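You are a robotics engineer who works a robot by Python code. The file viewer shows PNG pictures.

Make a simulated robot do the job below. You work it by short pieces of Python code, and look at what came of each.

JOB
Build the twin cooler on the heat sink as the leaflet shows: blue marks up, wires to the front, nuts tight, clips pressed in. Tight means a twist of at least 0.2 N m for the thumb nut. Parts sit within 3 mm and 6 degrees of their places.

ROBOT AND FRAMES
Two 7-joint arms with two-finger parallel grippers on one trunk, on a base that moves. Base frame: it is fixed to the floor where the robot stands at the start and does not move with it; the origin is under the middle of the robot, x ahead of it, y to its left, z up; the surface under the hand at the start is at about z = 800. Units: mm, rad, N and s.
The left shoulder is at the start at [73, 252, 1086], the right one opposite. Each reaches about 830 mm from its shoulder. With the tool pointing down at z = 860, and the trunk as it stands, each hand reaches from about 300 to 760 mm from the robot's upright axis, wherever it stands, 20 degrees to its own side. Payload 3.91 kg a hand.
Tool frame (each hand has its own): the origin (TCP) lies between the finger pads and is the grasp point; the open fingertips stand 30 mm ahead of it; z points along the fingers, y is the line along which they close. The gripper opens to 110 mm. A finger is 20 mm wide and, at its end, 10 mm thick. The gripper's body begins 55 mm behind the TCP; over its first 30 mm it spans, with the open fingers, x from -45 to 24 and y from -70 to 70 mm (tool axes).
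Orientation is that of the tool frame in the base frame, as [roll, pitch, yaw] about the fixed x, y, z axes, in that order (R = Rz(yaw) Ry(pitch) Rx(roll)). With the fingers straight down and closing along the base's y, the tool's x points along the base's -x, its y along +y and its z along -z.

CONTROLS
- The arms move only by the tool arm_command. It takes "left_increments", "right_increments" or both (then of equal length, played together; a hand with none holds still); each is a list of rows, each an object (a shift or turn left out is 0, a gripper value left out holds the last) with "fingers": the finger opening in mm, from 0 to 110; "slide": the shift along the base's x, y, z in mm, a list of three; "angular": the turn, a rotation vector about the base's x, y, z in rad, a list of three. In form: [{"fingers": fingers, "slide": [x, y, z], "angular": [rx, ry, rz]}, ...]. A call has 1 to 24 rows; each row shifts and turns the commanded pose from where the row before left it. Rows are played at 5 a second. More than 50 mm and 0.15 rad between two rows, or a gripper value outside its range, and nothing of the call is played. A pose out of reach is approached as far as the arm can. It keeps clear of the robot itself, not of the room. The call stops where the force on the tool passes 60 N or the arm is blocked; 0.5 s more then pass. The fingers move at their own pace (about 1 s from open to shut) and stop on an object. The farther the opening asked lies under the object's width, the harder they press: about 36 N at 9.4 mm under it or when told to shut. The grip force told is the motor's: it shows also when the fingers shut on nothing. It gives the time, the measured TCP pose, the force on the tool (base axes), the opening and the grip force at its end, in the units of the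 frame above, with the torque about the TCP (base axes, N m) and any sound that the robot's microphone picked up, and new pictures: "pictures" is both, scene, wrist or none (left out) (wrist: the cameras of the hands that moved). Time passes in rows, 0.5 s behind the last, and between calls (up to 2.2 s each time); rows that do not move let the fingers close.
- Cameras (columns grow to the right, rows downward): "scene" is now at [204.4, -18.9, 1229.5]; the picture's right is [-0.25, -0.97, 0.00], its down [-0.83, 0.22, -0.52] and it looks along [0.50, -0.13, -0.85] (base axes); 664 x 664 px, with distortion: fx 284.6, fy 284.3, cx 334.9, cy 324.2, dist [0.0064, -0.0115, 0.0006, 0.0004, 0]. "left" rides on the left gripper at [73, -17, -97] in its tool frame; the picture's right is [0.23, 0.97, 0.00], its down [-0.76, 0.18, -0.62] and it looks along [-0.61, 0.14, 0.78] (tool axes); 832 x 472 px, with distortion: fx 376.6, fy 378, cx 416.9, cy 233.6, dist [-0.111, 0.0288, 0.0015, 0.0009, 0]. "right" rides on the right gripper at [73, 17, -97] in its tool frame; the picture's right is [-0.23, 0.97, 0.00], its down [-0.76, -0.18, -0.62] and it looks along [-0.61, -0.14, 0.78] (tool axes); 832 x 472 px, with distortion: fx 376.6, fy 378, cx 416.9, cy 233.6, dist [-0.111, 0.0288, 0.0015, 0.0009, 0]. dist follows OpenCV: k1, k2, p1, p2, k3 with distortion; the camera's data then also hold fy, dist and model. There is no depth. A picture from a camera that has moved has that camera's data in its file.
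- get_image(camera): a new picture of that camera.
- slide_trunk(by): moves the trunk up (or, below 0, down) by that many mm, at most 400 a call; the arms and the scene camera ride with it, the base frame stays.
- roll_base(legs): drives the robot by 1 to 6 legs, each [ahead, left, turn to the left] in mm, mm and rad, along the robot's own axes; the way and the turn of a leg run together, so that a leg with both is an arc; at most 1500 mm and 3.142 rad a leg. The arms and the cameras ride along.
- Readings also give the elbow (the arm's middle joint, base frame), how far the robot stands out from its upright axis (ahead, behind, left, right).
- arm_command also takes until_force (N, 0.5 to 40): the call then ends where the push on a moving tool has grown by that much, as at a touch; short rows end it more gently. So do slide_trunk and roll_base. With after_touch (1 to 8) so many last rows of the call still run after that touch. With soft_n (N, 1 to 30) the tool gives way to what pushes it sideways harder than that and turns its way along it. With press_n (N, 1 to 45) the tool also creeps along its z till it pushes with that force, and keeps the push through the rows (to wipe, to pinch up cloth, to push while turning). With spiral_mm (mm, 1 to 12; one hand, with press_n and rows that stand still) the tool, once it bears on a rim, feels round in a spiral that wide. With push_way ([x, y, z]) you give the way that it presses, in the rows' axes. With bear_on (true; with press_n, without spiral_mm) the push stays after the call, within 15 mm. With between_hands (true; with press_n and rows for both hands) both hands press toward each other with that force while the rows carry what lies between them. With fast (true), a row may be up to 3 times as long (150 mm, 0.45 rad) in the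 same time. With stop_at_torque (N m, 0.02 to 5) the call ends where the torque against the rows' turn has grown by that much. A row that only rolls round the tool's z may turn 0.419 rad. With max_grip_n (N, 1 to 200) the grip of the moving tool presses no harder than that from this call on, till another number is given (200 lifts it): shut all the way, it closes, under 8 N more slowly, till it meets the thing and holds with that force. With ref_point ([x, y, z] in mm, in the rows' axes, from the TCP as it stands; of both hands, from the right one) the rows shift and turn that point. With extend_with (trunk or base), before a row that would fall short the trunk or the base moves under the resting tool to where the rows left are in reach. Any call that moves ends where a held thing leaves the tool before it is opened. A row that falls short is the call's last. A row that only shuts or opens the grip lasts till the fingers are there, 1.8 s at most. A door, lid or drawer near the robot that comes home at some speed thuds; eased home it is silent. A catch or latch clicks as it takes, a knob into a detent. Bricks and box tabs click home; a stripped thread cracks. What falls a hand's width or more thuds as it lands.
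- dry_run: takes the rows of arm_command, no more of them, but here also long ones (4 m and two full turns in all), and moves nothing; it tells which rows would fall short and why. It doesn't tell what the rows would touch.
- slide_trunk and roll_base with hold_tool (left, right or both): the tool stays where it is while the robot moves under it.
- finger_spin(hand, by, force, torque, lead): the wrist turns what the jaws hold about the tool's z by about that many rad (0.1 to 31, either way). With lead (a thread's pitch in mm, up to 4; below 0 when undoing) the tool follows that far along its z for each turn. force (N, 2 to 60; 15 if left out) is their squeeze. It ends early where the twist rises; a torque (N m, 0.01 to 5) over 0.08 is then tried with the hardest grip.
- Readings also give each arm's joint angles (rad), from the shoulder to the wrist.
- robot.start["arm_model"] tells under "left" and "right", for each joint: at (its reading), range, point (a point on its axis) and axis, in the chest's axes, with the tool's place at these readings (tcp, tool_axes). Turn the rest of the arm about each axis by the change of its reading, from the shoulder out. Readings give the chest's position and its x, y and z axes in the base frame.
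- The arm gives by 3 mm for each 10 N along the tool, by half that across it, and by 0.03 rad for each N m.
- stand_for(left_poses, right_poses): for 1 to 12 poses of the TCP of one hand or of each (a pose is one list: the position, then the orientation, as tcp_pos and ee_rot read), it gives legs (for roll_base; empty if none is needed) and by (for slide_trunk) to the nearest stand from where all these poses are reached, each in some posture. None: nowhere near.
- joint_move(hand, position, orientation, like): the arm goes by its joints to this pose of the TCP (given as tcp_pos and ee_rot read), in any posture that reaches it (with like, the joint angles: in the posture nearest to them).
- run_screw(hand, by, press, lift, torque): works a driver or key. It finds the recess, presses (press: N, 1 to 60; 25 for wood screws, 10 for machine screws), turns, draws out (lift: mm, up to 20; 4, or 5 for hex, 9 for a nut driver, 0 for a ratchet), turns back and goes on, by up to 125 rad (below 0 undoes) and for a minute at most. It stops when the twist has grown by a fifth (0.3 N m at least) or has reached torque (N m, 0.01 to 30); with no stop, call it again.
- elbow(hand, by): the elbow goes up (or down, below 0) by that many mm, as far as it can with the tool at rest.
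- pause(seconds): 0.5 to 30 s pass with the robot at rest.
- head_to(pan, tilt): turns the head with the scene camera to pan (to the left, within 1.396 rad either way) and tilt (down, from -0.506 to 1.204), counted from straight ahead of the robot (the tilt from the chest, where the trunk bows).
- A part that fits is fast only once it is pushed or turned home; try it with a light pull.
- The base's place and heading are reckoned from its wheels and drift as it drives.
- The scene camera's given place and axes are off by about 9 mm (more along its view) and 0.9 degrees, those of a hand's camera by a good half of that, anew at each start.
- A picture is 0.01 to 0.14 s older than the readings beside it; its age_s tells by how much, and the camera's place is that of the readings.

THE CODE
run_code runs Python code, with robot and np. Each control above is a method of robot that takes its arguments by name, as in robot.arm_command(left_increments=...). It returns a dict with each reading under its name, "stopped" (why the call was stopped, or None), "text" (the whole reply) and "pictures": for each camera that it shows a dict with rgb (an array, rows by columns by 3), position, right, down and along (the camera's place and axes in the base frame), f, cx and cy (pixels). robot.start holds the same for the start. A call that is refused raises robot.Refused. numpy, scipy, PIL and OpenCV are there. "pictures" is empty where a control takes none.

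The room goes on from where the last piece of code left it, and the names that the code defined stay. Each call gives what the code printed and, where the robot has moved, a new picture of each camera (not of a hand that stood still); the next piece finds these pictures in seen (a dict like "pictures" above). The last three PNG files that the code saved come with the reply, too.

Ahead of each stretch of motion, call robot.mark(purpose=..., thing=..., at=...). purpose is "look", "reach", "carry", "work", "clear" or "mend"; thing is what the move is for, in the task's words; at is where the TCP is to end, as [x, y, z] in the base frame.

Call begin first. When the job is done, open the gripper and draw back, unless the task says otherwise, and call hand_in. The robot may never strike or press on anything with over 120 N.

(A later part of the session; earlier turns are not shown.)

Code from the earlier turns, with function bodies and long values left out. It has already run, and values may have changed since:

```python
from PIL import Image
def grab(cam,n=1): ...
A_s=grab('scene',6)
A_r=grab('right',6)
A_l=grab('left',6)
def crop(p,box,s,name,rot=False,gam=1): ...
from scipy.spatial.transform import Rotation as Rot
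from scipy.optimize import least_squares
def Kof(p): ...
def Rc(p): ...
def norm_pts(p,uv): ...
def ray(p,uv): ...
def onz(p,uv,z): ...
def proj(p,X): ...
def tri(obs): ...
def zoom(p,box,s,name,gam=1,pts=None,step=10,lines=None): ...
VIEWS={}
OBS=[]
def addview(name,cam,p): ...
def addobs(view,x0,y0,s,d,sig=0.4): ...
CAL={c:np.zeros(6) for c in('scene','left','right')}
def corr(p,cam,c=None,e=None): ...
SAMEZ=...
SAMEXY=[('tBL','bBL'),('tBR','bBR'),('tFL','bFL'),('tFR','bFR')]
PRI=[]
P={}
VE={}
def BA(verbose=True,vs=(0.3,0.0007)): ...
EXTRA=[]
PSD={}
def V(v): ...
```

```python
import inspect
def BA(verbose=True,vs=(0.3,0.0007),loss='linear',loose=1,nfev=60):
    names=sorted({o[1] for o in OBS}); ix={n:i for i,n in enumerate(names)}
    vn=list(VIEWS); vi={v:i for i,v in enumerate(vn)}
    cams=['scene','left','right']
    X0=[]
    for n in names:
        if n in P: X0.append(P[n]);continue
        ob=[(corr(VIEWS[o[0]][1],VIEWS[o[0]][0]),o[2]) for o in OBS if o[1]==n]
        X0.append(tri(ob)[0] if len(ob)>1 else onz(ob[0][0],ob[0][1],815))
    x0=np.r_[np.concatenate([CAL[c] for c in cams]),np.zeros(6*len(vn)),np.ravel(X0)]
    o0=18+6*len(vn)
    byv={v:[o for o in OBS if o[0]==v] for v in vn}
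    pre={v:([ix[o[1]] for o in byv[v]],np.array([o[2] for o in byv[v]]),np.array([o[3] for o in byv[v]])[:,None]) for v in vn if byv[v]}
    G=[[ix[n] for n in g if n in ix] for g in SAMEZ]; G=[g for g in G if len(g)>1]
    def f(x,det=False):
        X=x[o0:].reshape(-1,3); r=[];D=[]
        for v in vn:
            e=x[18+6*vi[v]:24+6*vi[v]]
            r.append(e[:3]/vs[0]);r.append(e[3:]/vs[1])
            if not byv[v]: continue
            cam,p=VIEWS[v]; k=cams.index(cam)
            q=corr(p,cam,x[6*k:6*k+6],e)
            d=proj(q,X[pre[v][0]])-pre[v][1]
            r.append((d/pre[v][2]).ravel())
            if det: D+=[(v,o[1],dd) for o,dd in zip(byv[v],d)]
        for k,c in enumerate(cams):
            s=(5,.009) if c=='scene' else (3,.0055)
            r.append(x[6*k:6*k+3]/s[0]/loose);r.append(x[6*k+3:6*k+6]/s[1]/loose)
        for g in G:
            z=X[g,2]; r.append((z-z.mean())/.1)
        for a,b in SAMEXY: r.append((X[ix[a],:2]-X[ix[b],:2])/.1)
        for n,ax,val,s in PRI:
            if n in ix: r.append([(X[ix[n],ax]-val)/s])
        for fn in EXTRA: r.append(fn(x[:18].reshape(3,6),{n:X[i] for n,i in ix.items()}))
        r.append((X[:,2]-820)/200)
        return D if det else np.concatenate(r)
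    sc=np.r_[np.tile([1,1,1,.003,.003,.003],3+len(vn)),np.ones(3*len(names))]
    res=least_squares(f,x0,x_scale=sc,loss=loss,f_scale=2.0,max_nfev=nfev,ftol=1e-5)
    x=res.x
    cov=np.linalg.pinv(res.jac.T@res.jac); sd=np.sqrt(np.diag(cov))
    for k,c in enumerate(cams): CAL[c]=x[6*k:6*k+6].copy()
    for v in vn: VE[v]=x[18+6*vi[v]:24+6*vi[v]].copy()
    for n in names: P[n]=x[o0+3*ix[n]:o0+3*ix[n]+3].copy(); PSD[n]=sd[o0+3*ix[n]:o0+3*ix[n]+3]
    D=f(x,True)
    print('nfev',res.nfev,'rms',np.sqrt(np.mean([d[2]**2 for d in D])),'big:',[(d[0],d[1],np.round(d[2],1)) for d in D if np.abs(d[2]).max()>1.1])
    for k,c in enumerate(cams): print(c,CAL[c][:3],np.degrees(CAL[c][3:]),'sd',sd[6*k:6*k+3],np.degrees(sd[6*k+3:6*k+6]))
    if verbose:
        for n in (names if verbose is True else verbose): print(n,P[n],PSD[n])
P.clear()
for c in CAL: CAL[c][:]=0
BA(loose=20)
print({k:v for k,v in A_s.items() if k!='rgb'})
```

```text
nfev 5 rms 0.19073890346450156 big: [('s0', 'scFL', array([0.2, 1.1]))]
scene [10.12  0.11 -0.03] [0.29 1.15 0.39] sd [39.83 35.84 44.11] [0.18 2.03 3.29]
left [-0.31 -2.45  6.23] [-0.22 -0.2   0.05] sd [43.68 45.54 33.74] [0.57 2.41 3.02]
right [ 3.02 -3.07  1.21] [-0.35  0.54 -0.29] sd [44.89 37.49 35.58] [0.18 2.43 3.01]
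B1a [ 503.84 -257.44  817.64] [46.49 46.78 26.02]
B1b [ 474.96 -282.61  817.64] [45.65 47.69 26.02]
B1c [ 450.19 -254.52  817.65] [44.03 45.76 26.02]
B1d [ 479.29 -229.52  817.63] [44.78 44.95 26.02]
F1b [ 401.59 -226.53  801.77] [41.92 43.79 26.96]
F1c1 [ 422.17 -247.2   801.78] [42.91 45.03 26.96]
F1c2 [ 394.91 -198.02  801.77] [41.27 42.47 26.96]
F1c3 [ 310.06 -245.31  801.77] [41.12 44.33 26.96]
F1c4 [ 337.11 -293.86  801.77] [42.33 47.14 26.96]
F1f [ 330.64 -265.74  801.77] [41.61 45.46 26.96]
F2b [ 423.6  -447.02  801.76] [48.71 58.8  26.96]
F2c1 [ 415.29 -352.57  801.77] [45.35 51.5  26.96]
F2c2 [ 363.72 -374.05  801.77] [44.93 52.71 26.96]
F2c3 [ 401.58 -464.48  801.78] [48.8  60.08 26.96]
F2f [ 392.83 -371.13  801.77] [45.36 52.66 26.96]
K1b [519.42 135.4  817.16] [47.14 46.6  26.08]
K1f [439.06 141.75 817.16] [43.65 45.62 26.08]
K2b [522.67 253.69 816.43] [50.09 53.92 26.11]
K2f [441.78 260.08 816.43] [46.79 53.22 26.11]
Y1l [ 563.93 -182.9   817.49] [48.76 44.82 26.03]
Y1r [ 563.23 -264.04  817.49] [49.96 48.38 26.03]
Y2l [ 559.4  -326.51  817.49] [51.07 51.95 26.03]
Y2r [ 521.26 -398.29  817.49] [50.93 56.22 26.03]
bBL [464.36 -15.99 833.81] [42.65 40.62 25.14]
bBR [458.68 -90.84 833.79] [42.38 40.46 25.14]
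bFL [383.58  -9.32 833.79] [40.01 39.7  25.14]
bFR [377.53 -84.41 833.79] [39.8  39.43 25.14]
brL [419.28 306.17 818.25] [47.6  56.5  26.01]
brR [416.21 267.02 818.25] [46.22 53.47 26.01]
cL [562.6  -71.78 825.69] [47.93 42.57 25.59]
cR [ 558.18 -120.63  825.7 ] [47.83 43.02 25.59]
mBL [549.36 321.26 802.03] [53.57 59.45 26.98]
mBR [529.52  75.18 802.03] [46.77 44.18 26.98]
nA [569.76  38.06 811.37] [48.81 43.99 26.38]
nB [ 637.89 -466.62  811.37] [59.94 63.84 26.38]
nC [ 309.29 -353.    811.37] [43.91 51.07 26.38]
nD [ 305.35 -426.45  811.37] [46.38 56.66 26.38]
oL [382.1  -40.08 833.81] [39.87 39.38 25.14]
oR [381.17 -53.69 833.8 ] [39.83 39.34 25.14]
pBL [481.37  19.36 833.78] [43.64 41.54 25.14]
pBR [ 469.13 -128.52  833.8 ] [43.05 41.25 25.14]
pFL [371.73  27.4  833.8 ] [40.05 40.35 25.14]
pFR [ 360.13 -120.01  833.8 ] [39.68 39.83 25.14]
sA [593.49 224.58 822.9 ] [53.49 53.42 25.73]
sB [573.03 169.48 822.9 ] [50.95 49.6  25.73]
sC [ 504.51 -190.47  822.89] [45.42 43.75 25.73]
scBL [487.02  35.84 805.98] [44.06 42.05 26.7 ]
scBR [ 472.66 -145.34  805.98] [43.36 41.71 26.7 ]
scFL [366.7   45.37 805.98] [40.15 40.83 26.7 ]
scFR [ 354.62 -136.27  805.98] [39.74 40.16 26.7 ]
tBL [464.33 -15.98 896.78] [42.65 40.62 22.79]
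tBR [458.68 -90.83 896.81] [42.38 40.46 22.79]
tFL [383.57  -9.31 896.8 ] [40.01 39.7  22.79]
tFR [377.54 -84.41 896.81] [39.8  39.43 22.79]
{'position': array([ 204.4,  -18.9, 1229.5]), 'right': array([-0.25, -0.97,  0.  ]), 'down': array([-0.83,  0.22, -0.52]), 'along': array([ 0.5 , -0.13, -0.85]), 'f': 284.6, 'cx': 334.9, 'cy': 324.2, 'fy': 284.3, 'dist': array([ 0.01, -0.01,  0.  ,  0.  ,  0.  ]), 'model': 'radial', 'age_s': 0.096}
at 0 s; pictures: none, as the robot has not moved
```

```python
BA(loose=1)
zoom(A_r,(130,120,740,400),2.6,'a.png',gam=.6,step=20)
zoom(A_l,(60,100,720,380),2.4,'b.png',gam=.6,step=20)
zoom(A_s,(440,120,664,310),6,'c.png',gam=.7)
```

```text
nfev 4 rms 0.19193007209840554 big: [('s0', 'scFL', array([0.2, 1.1]))]
scene [ 9.92 -1.51 -4.07] [0.2  1.15 0.39] sd [2.22 2.31 2.27] [0.15 0.17 0.18]
left [0.36 0.55 3.43] [-0.15 -0.12  0.08] sd [2.59 2.46 2.16] [0.26 0.19 0.19]
right [ 2.1  -0.88 -1.69] [-0.24  0.5  -0.29] sd [2.8  2.19 2.12] [0.14 0.18 0.18]
B1a [ 504.46 -258.43  818.88] [3.21 3.08 4.43]
B1b [ 475.43 -283.76  818.88] [3.01 3.26 4.43]
B1c [ 450.53 -255.49  818.89] [2.81 3.01 4.43]
B1d [ 479.79 -230.34  818.88] [3.   2.85 4.43]
F1b [ 401.57 -227.31  803.03] [2.51 2.78 4.53]
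F1c1 [ 422.27 -248.12  803.04] [2.63 2.95 4.53]
F1c2 [ 394.87 -198.62  803.03] [2.46 2.59 4.53]
F1c3 [ 309.48 -246.21  803.03] [2.27 2.89 4.53]
F1c4 [ 336.69 -295.08  803.03] [2.35 3.3  4.53]
F1f [ 330.19 -266.77  803.04] [2.31 3.05 4.53]
F2b [ 423.66 -449.19  803.03] [2.88 4.85 4.53]
F2c1 [ 415.33 -354.15  803.03] [2.7  3.87 4.53]
F2c2 [ 363.46 -375.8   803.04] [2.51 4.07 4.53]
F2c3 [ 401.52 -466.79  803.04] [2.8  5.03 4.53]
F2f [ 392.74 -372.85  803.04] [2.62 4.05 4.53]
K1b [520.02 136.77 818.71] [3.36 3.06 4.58]
K1f [439.24 143.23 818.71] [2.96 3.18 4.58]
K2b [523.24 255.75 818.08] [3.5  4.11 4.49]
K2f [441.89 262.2  818.09] [2.9  4.11 4.49]
Y1l [ 565.   -183.46  818.55] [3.66 2.65 4.48]
Y1r [ 564.3  -265.08  818.55] [3.71 3.2  4.48]
Y2l [ 560.44 -327.98  818.54] [3.74 3.74 4.48]
Y2r [ 522.1  -400.25  818.55] [3.51 4.41 4.48]
bBL [464.8  -15.55 835.29] [2.81 2.2  4.19]
bBR [459.08 -90.83 835.27] [2.75 2.15 4.19]
bFL [383.6   -8.73 835.28] [2.35 2.18 4.19]
bFR [377.5  -84.28 835.28] [2.3  2.09 4.19]
brL [419.23 308.51 820.09] [2.84 4.53 4.41]
brR [416.14 269.12 820.09] [2.76 4.13 4.41]
cL [563.57 -71.63 827.03] [3.63 2.33 4.42]
cR [ 559.12 -120.75  827.04] [3.59 2.45 4.42]
mBL [550.15 323.86 803.4 ] [3.9  4.91 4.73]
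mBR [530.2   76.21 803.4 ] [3.44 2.67 4.73]
nA [570.79  38.83 812.51] [3.7  2.52 4.49]
nB [ 639.12 -468.83  812.51] [4.66 5.25 4.49]
nC [ 308.73 -354.71  812.51] [2.38 3.88 4.49]
nD [ 304.75 -428.71  812.51] [2.49 4.66 4.49]
oL [382.05 -39.67 835.29] [2.35 2.12 4.19]
oR [381.11 -53.37 835.29] [2.34 2.11 4.19]
pBL [481.85  19.98 835.27] [2.92 2.33 4.19]
pBR [ 469.54 -128.68  835.28] [2.95 2.39 4.19]
pFL [371.64  28.25 835.28] [2.34 2.34 4.19]
pFR [ 359.94 -120.09  835.28] [2.27 2.17 4.19]
sA [594.68 226.6  824.18] [4.14 3.94 4.38]
sB [574.09 171.12 824.18] [3.87 3.4  4.38]
sC [ 505.17 -191.04  824.17] [3.16 2.62 4.38]
scBL [487.47  36.61 807.37] [3.03 2.43 4.48]
scBR [ 472.98 -145.57  807.37] [3.04 2.48 4.48]
scFL [366.51  46.28 807.38] [2.37 2.48 4.48]
scFR [ 354.33 -136.48  807.37] [2.28 2.25 4.48]
tBL [464.78 -15.55 898.7 ] [2.81 2.2  3.59]
tBR [459.08 -90.82 898.73] [2.75 2.15 3.59]
tFL [383.6   -8.73 898.72] [2.35 2.18 3.59]
tFR [377.52 -84.29 898.73] [2.3  2.09 3.59]
at 0 s; pictures: a.png, b.png, c.png
```

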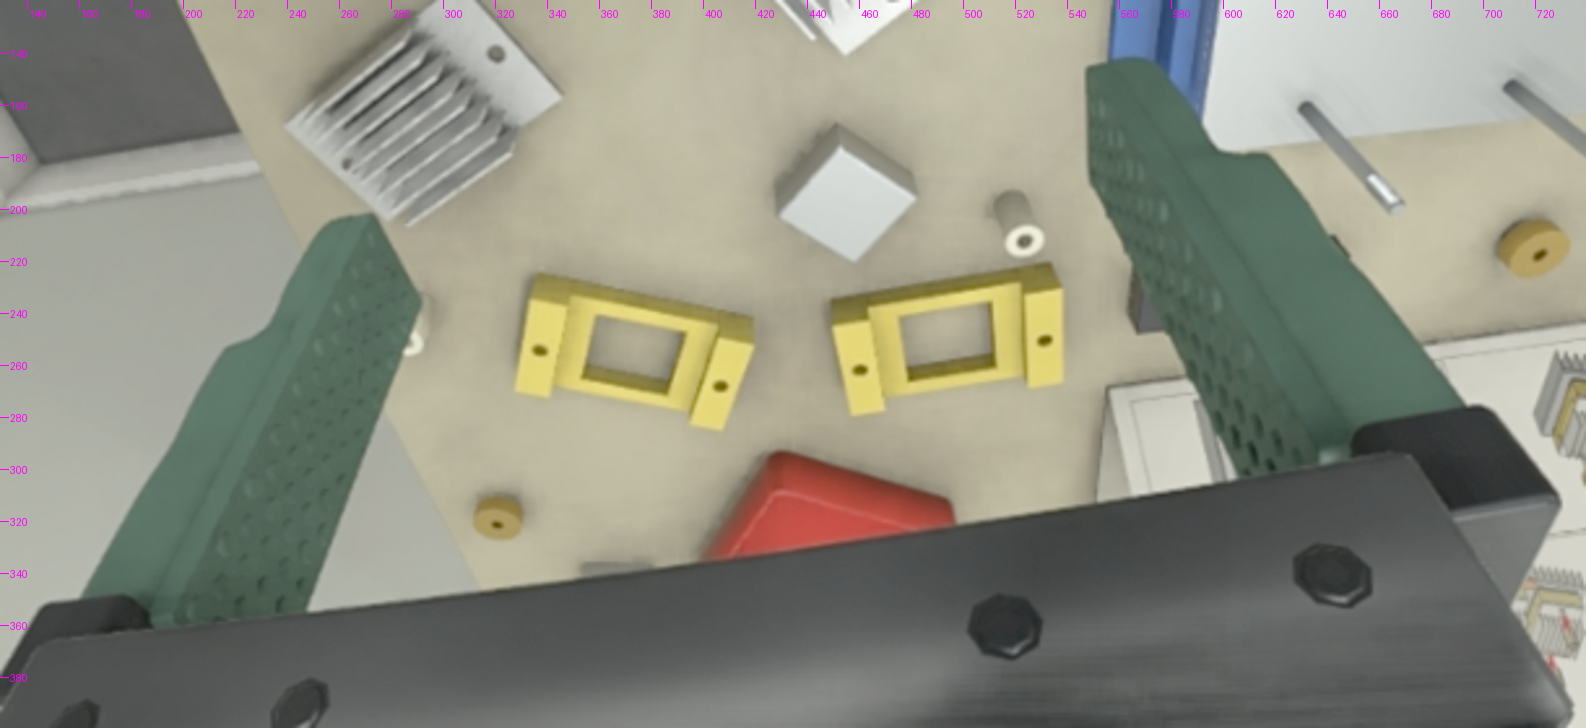

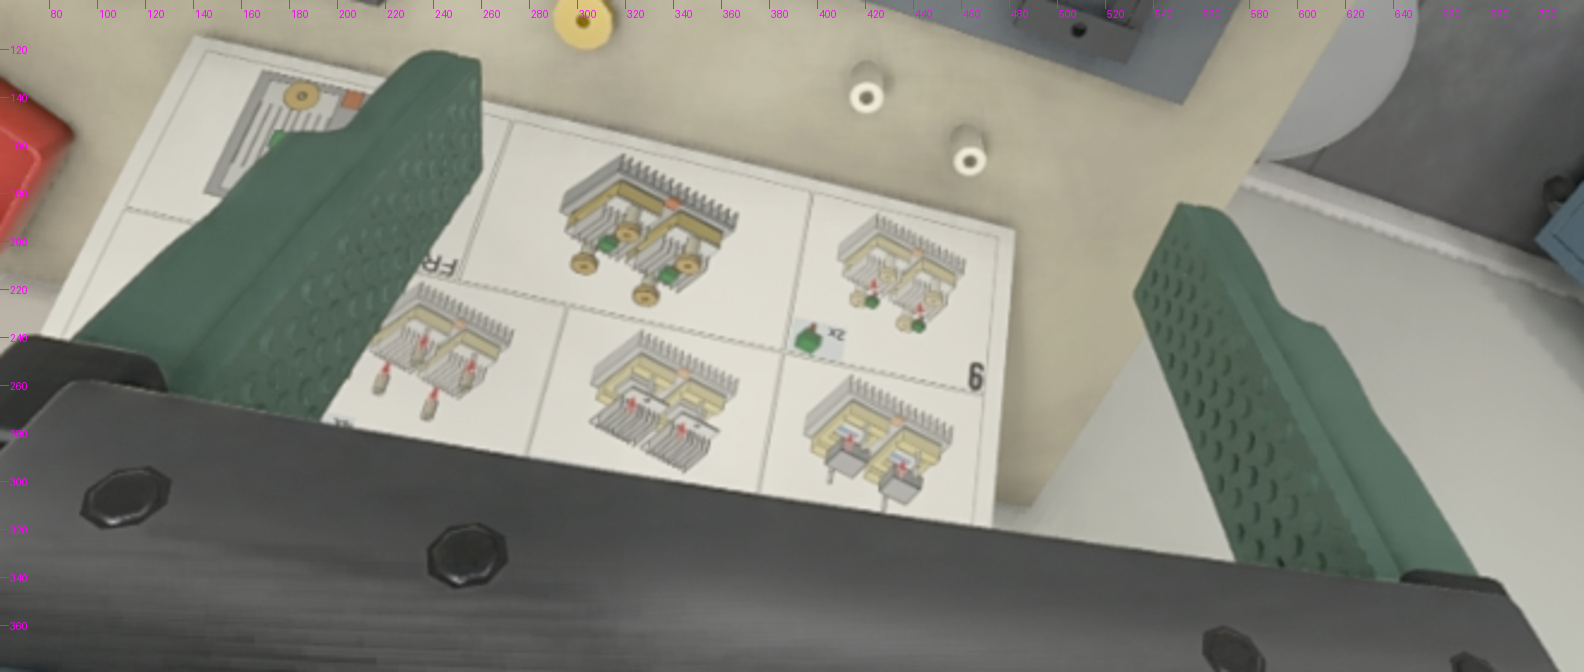

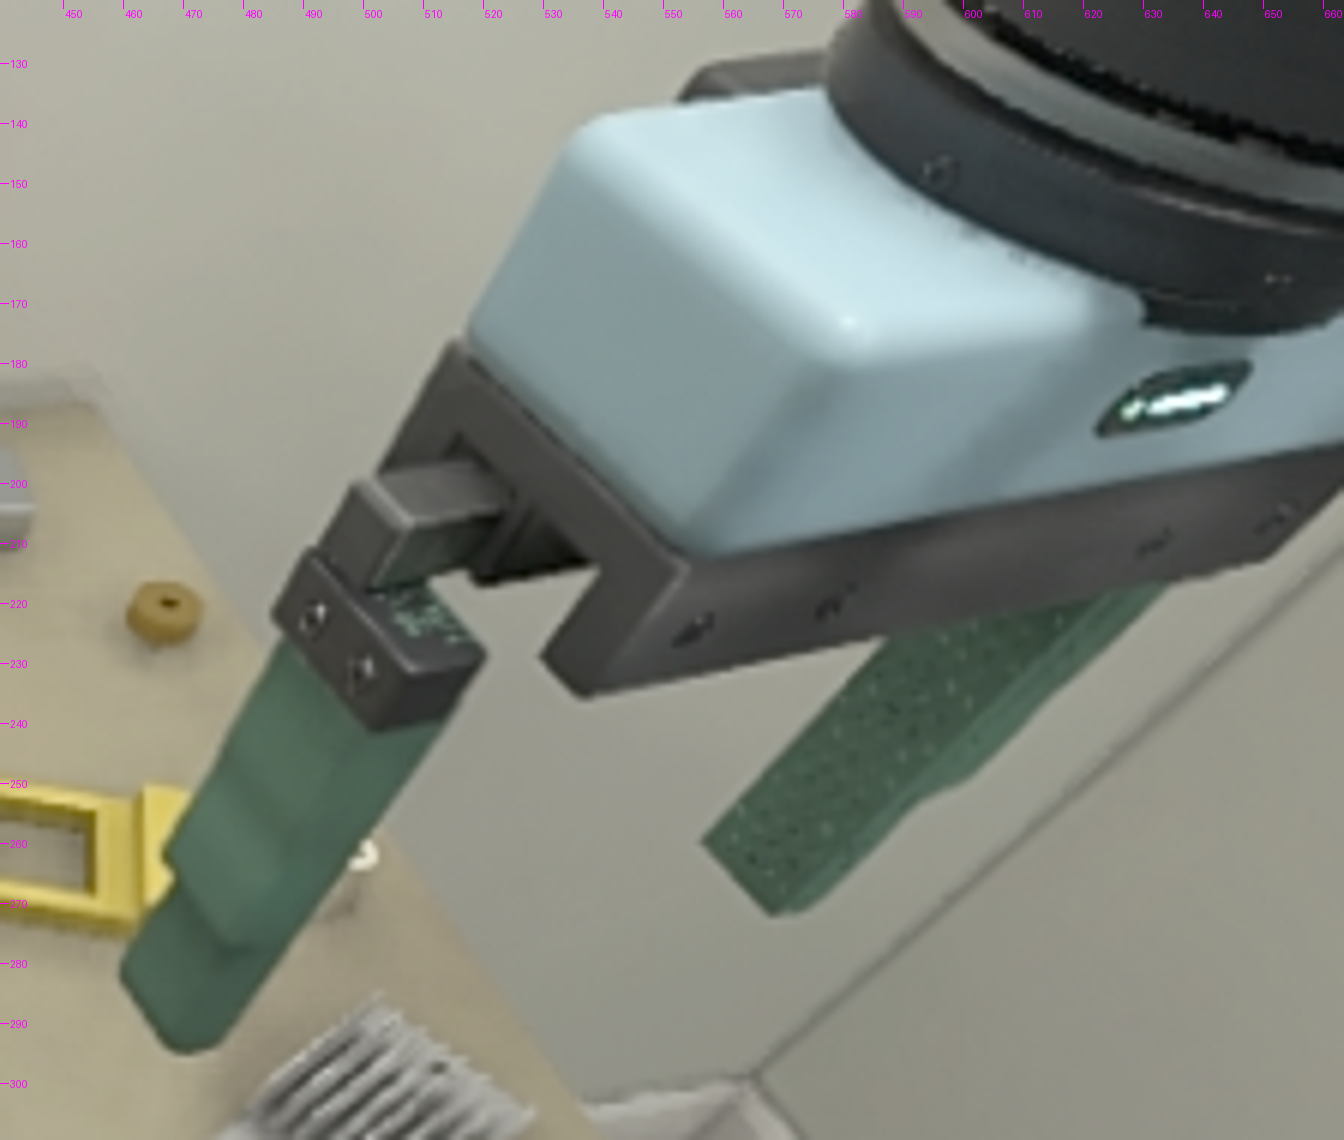

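```python
def Rof(rpy): return Rot.from_euler('xyz',rpy).as_matrix()
st=robot.start
def toolpose(r,h): return np.array(r[h+'_tcp_pos'],float),Rof(r[h+'_ee_rot'])
print(st['left_tcp_pos'],st['left_ee_rot'],repr(st['left_ee_rot']))
ims=[]
for h,v in(('right','r0'),('left','l0')):
    t,R=toolpose(st,h); p=VIEWS[v][1]
    print(h,'mount',R.T@(p['position']-t),'\n',(R.T@Rc(p)).T.round(4).tolist())
    C=np.array([[sx*10,sy*55,30] for sy in(-1,1) for sx in(1,-1)])
    uv=proj(V(v),C@R.T+t); print(uv, proj(p,C@R.T+t))
    for k in(0,2):
        c=uv[k:k+2].mean(0).astype(int)
        ims.append(zoom(p,(c[0]-35,c[1]-35,c[0]+35,c[1]+35),10,None,gam=.6,pts=uv))
        print('box',c-35)
def sheet(ims,nc,name):
    w=max(i.width for i in ims);h=max(i.height for i in ims)
    S=Image.new('RGB',(w*nc,h*((len(ims)+nc-1)//nc)))
    for k,i in enumerate(ims): S.paste(i,(w*(k%nc),h*(k//nc)))
    S.save(name)
sheet(ims,2,'a.png')
```

```text
[475.8, 142.9, 1112.8] [-3.141, 0.0, -3.139] [-3.141, 0.0, -3.139]
right mount [ 73.69  17.99 -97.81] 
 [[-0.2275, 0.9738, -0.0006], [-0.76, -0.1779, -0.6251], [-0.6088, -0.1418, 0.7805]]
[[269.21 187.79]
 [289.48 225.83]
 [545.95 131.06]
 [546.86 177.28]] [[276.24 187.55]
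 [296.56 225.99]
 [556.17 128.29]
 [556.87 175.29]]
box [244 171]
box [511 119]
left mount [ 74.24 -15.86 -96.89] 
 [[0.226, 0.9741, -0.0002], [-0.763, 0.1769, -0.6217], [-0.6056, 0.1407, 0.7833]]
[[267.45 126.82]
 [267.71 175.15]
 [556.26 186.47]
 [535.59 226.18]] [[271.48 131.72]
 [271.3  178.65]
 [553.2  190.17]
 [533.1  228.81]]
box [232 115]
box [510 171]
at 0 s; pictures: a.png
```

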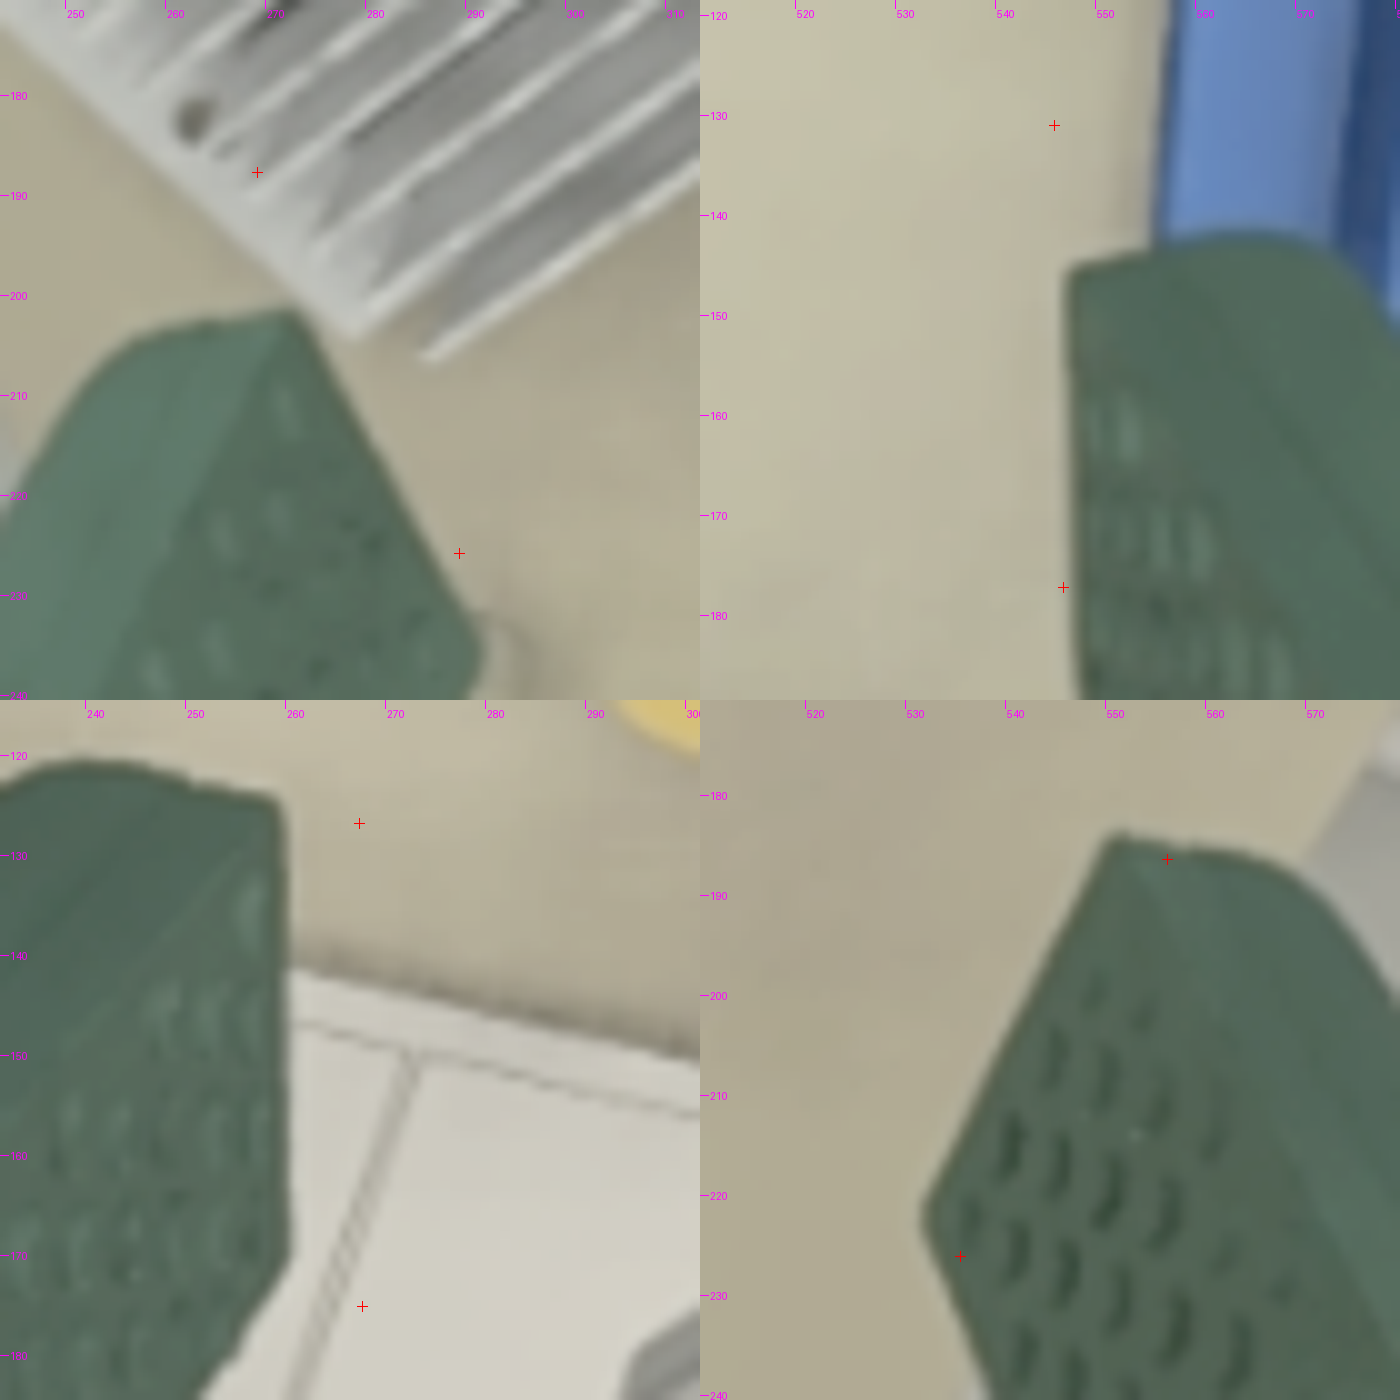

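```python
MOUNT={}
for h,v in(('right','r0'),('left','l0')):
    t,R=toolpose(st,h); p=VIEWS[v][1]
    q={k:p[k] for k in p if k!='rgb'}; q['position']=np.array([73.5,17. if h=='right' else -17.,-97.3])
    q['right'],q['down'],q['along']=(R.T@Rc(p)).T
    MOUNT[h]=q
FOBS={'right':[((1,-1),110.2,(272.8,201.2)),((-1,-1),110.2,(292.2,235.6)),((1,1),110.2,(546.8,145.2)),((-1,1),110.2,(548.2,189.5))],
      'left':[((1,-1),110,(259.9,124.2)),((-1,-1),110,(260.7,170)),((1,1),110,(550.8,183.3)),((-1,1),110,(531.2,222.2))]}
FW=9.4;FZ=30
def fing(c,X):
    r=[]
    for h,k in(('left',1),('right',2)):
        q=corr(MOUNT[h],h,c[k])
        C=np.array([[s[0]*FW,s[1]*g/2,FZ] for s,g,uv in FOBS[h]])
        r.append(((proj(q,C)-np.array([o[2] for o in FOBS[h]]))/1.5).ravel())
    return np.concatenate(r)
EXTRA[:]=[fing]
addobs('s0',0,0,1,dict(LbL=(121.5,288.5),LbR=(335.3,256),LtR=(317.5,71),LtL=(33.5,97.5)),1.0)
addobs('l0',60,100,2.4,dict(LbR=(195,35),LbL=(1016,230)),1.0)
BA(verbose=['tFL','tBL','tFR','tBR','bFL','K1b','K1f','K2b','K2f','mBR','F1f','LbL','LbR','nA','sA','cL'])
print(fing(np.array([CAL[c] for c in('scene','left','right')]),None)*1.5)
# leaflet plane: sides perpendicular to the bottom edge
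e=P['LbL']-P['LbR']; e/=np.linalg.norm(e)
for n,b in(('LtR','LbR'),('LtL','LbL')):
    uv=[o[2] for o in OBS if o[1]==n][0]; d=ray(V('s0'),uv)[0]; o=V('s0')['position']
    print(n,o+d*((P[b]-o)@e)/(d@e))
OBS[:]=[o for o in OBS if o[1] not in('LtR','LtL')]
```

```text
nfev 4 rms 0.19655810634300314 big: [('s0', 'scFL', array([0.2, 1.1]))]
scene [ 7.63  2.68 -6.19] [0.19 1.23 0.57] sd [1.19 1.18 0.78] [0.15 0.12 0.12]
left [4.07 2.04 4.44] [ 0.15 -0.16  0.31] sd [0.52 0.63 0.69] [0.22 0.16 0.11]
right [ 2.48 -5.6  -3.45] [-0.27  0.38 -0.11] sd [0.49 0.48 0.72] [0.14 0.14 0.11]
tFL [381.29  -5.62 895.21] [0.87 0.69 1.11]
tBL [463.19 -12.78 895.19] [1.03 0.64 1.12]
tFR [374.85 -81.83 895.22] [0.78 0.55 1.11]
tBR [457.13 -88.72 895.21] [0.95 0.54 1.12]
bFL [381.3   -5.62 831.22] [0.87 0.69 1.31]
K1b [519.68 140.76 814.4 ] [1.43 0.88 2.03]
K1f [438.1  147.62 814.4 ] [1.61 1.23 2.03]
K2b [523.42 260.94 813.67] [1.56 1.31 1.85]
K2f [441.32 267.87 813.68] [1.32 1.28 1.85]
mBR [529.57  79.6  799.11] [1.47 0.79 2.01]
F1f [ 326.42 -265.7   798.69] [0.77 0.7  1.53]
LbL [639.66 272.29 798.89] [4.61 3.14 5.91]
LbR [ 616.23 -149.21  800.5 ] [3.07 2.81 4.46]
nA [570.41  41.74 808.22] [1.4  0.76 1.58]
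sA [595.24 231.09 819.96] [1.82 1.3  1.53]
cL [562.87 -69.74 822.6 ] [1.4  0.83 1.73]
[ 0.06  0.53  0.12  0.71 -0.44  0.21  0.18 -0.66 -0.16  0.03 -0.57  0.32  0.71  0.09  0.13 -1.92]
LtR [ 758.44 -156.12 1062.22]
LtL [ 795.02  264.64 1058.03]
at 0 s; pictures: none, as the robot has not moved
```

```python
def Rd(deg): return Rot.from_euler('z',deg,degrees=True).as_matrix()@np.diag([-1.,1,-1])
def yawof(R): return np.degrees(np.arctan2(-R[1,0],-R[0,0]))
CMD={h:[*toolpose(st,h),110.] for h in('left','right')}
LAST={'r':st}
def plan(h,wps,v=36.,w=0.13):
    """wps: list of (pos,R or None,fingers or None); returns absolute poses along a path with rounded corners"""
    p0,R0,g0=CMD[h]
    Ps=[np.array(p0,float)];Rs=[R0];Gs=[g0]
    for wp in wps:
        Ps.append(np.array(wp[0],float) if wp[0] is not None else Ps[-1]); Rs.append(wp[1] if len(wp)>1 and wp[1] is not None else Rs[-1]); Gs.append(wp[2] if len(wp)>2 and wp[2] is not None else Gs[-1])
    rv=[Rot.from_matrix(Rs[i+1]@Rs[i].T).as_rotvec() for i in range(len(wps))]
    L=np.array([max(np.linalg.norm(Ps[i+1]-Ps[i])/v,np.linalg.norm(rv[i])/w,1e-3) for i in range(len(wps))])
    T=np.r_[0,np.cumsum(L)]
    n=max(1,int(np.ceil(T[-1]+ (1.0 if T[-1]>1.5 else 0))))
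    wt=np.ones(n)
    if n>2: wt[0]=.55;wt[-1]=.45
    s=np.cumsum(wt)/wt.sum()*T[-1]
    out=[]
    for x in s:
        i=min(np.searchsorted(T,x-1e-9)-1,len(wps)-1); i=max(i,0); a=(x-T[i])/L[i]
        out.append((Ps[i]+(Ps[i+1]-Ps[i])*a,Rot.from_rotvec(rv[i]*a).as_matrix()@Rs[i],Gs[i+1]))
    return out
def torows(h,poses):
    p,R,g=CMD[h];rows=[]
    for q,S,f in poses:
        row={'slide':[float(x) for x in q-p],'angular':[float(x) for x in Rot.from_matrix(S@R.T).as_rotvec()]}
        if f!=g: row['fingers']=float(f)
        rows.append(row);p,R,g=q,S,f
    return rows
def rep(r,h):
    t,R=toolpose(r,h)
    tilt=np.degrees(R[:2,2])
    print(f"[{r['time']:.1f}] {h} pos {t} cmd-err {t-CMD[h][0]} yaw {yawof(R):.2f} tilt {tilt} F {r[h+'_force']} T {r[h+'_ft_torque']} w {r[h+'_gripper_width']} gf {r[h+'_finger_force']} stop: {r['stopped']}")
    ex=[l for l in r['text'].split('\n') if not l.startswith(('left_','right_','time','trunk travel','robot x','stands out','chest','head pan'))]
    if ex: print('   ',ex)
def play(d,quiet=False,**kw):
    """d: hand -> absolute poses"""
    n=max(len(x) for x in d.values())
    d={h:x+[x[-1]]*(n-len(x)) for h,x in d.items()}
    for i in range(0,n,24):
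        a={h+'_increments':torows(h,x[i:i+24]) for h,x in d.items()}
        r=robot.arm_command(**a,**kw); LAST['r']=r
        for h,x in d.items():
            CMD[h]=list(x[i:i+24][-1])
        if r['stopped']: break
    if not quiet:
        for h in d: rep(r,h)
    if r['stopped'] or 'press_n' in kw or 'soft_n' in kw:
        for h in d: CMD[h][0],CMD[h][1]=toolpose(r,h)
    return r
def go(h,*wps,v=36.,w=0.13,**kw): return play({h:plan(h,wps,v,w)},**kw)
def dry(h,*wps):
    p,R,g=CMD[h];poses=[]
    for wp in wps:
        p=np.array(wp[0],float);R=wp[1] if len(wp)>1 and wp[1] is not None else R;poses.append((p,R,g))
    r=robot.dry_run(**{h+'_increments':torows(h,poses)}); print(r['text'] if isinstance(r,dict) else r)
TP={}
def snap(name,h,n=3):
    p=grab(h,n); addview(name,h,p)
    if h!='scene':
        t,R=toolpose(LAST['r'],h); TP[name]=(t,R,LAST['r'][h+'_gripper_width'])
        print(name,'mount',R.T@(p['position']-t),np.degrees(Rot.from_matrix((R.T@Rc(p))@Rc(MOUNT[h]).T).as_rotvec()))
    return p
def show(v,names,box,s,fn,gam=1,step=10):
    q=V(v); return zoom(q,box,s,fn,gam=gam,pts=proj(q,np.array([P[n] if isinstance(n,str) else n for n in names])) if len(names) else None,step=step)
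dry('left',([470,144,930],Rd(-4.8)),([479,144,840],),([479,144,950],),([416,-85,950],),([416,-85,865],),([482,264,840],),([370,130,840],))
robot.mark(purpose='reach',thing='black frame',at=[470,144,930])
r=go('left',([470,144,930],Rd(-4.8),80))
p=snap('l1','left')
show('l1',['K1b','K1f','K2b','K2f'],(150,0,750,300),2.7,'a.png',gam=.6,step=20)
```

```text
every row is in reach
[1.9] left pos [471.7 143.5 929.6] cmd-err [ 1.7 -0.5 -0.4] yaw -4.96 tilt [0.13 0.14] F [-0.3, 1.3, -0.2] T [0.02, 0.02, -0.01] w 80.3 gf 0.1 stop: None
    ["left joints allow a turn about the tool's z of: [1.047, -4.887]"]
l1 mount [ 74.53 -17.78 -97.8 ] [ 0.01 -0.11 -0.23]
at 2 s; pictures: scene, left, a.png
```

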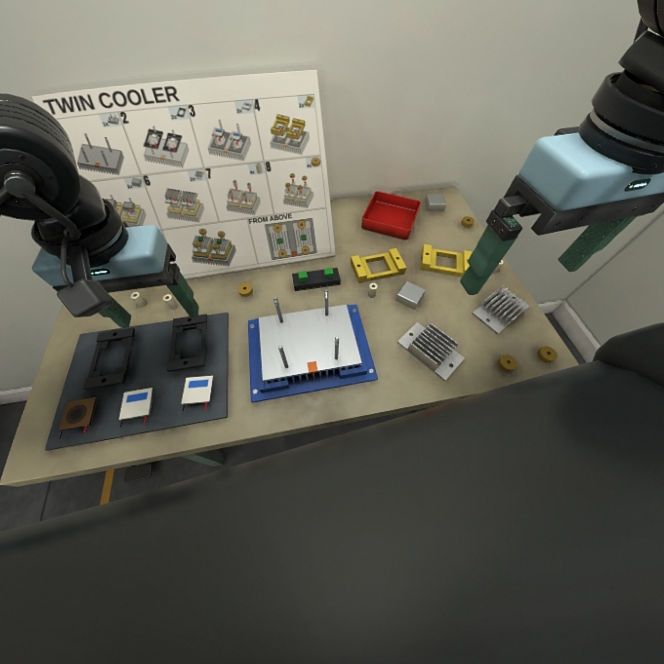

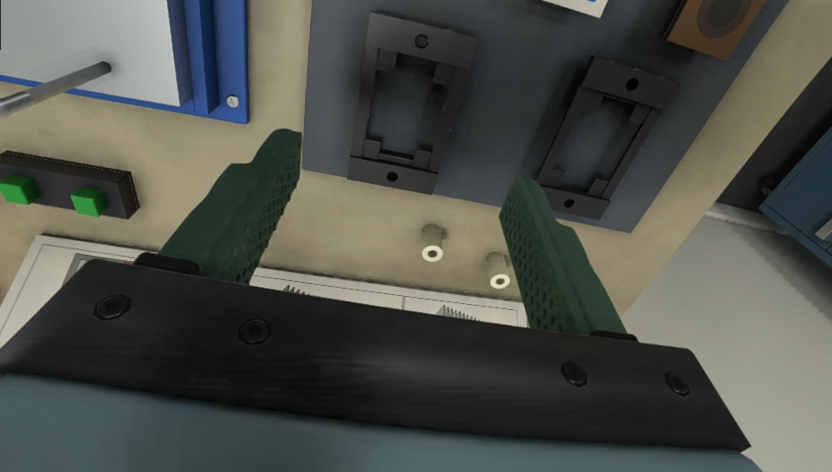

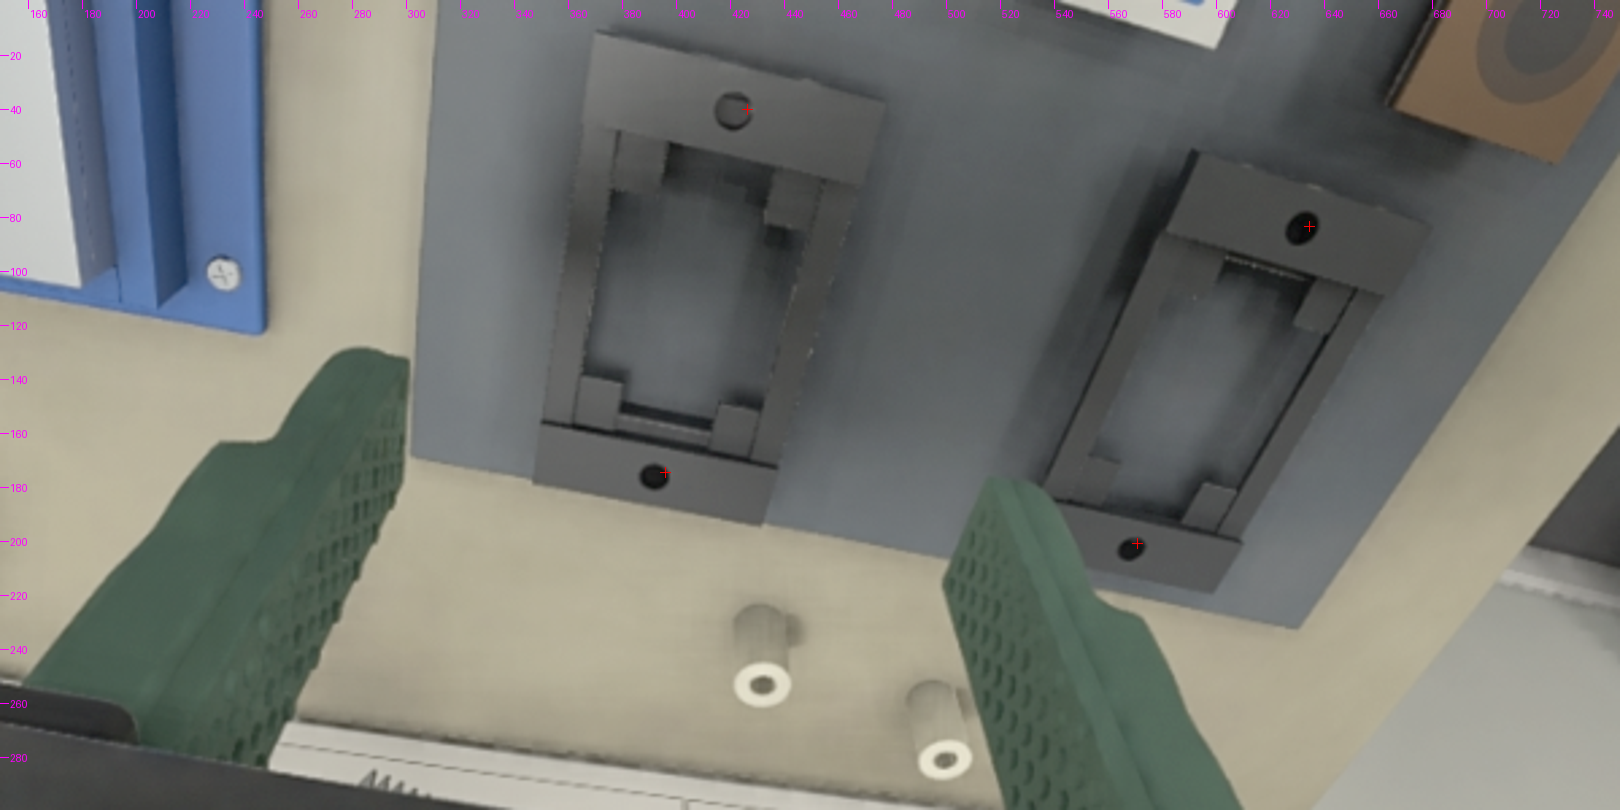

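```python
def zoom2(p,box,s,name,lo=None,hi=None,**kw):
    a=p['rgb'].astype(float); x0,y0,x1,y1=box; sub=a[max(y0,0):y1,max(x0,0):x1]
    lo=np.percentile(sub,.5) if lo is None else lo; hi=np.percentile(sub,90) if hi is None else hi
    return zoom(np.clip((a-lo)/(hi-lo)*255,0,255).astype(np.uint8),box,s,name,**kw)
zoom2(p,(325,0,505,205),7,'a.png',lo=5,hi=110)
zoom2(p,(480,0,780,300),5,'b.png',lo=5,hi=160,gam=.8)
zoom(p,(0,30,320,250),5,'c.png',gam=.8)
```

```text
at 2 s; pictures: a.png, b.png, c.png
```

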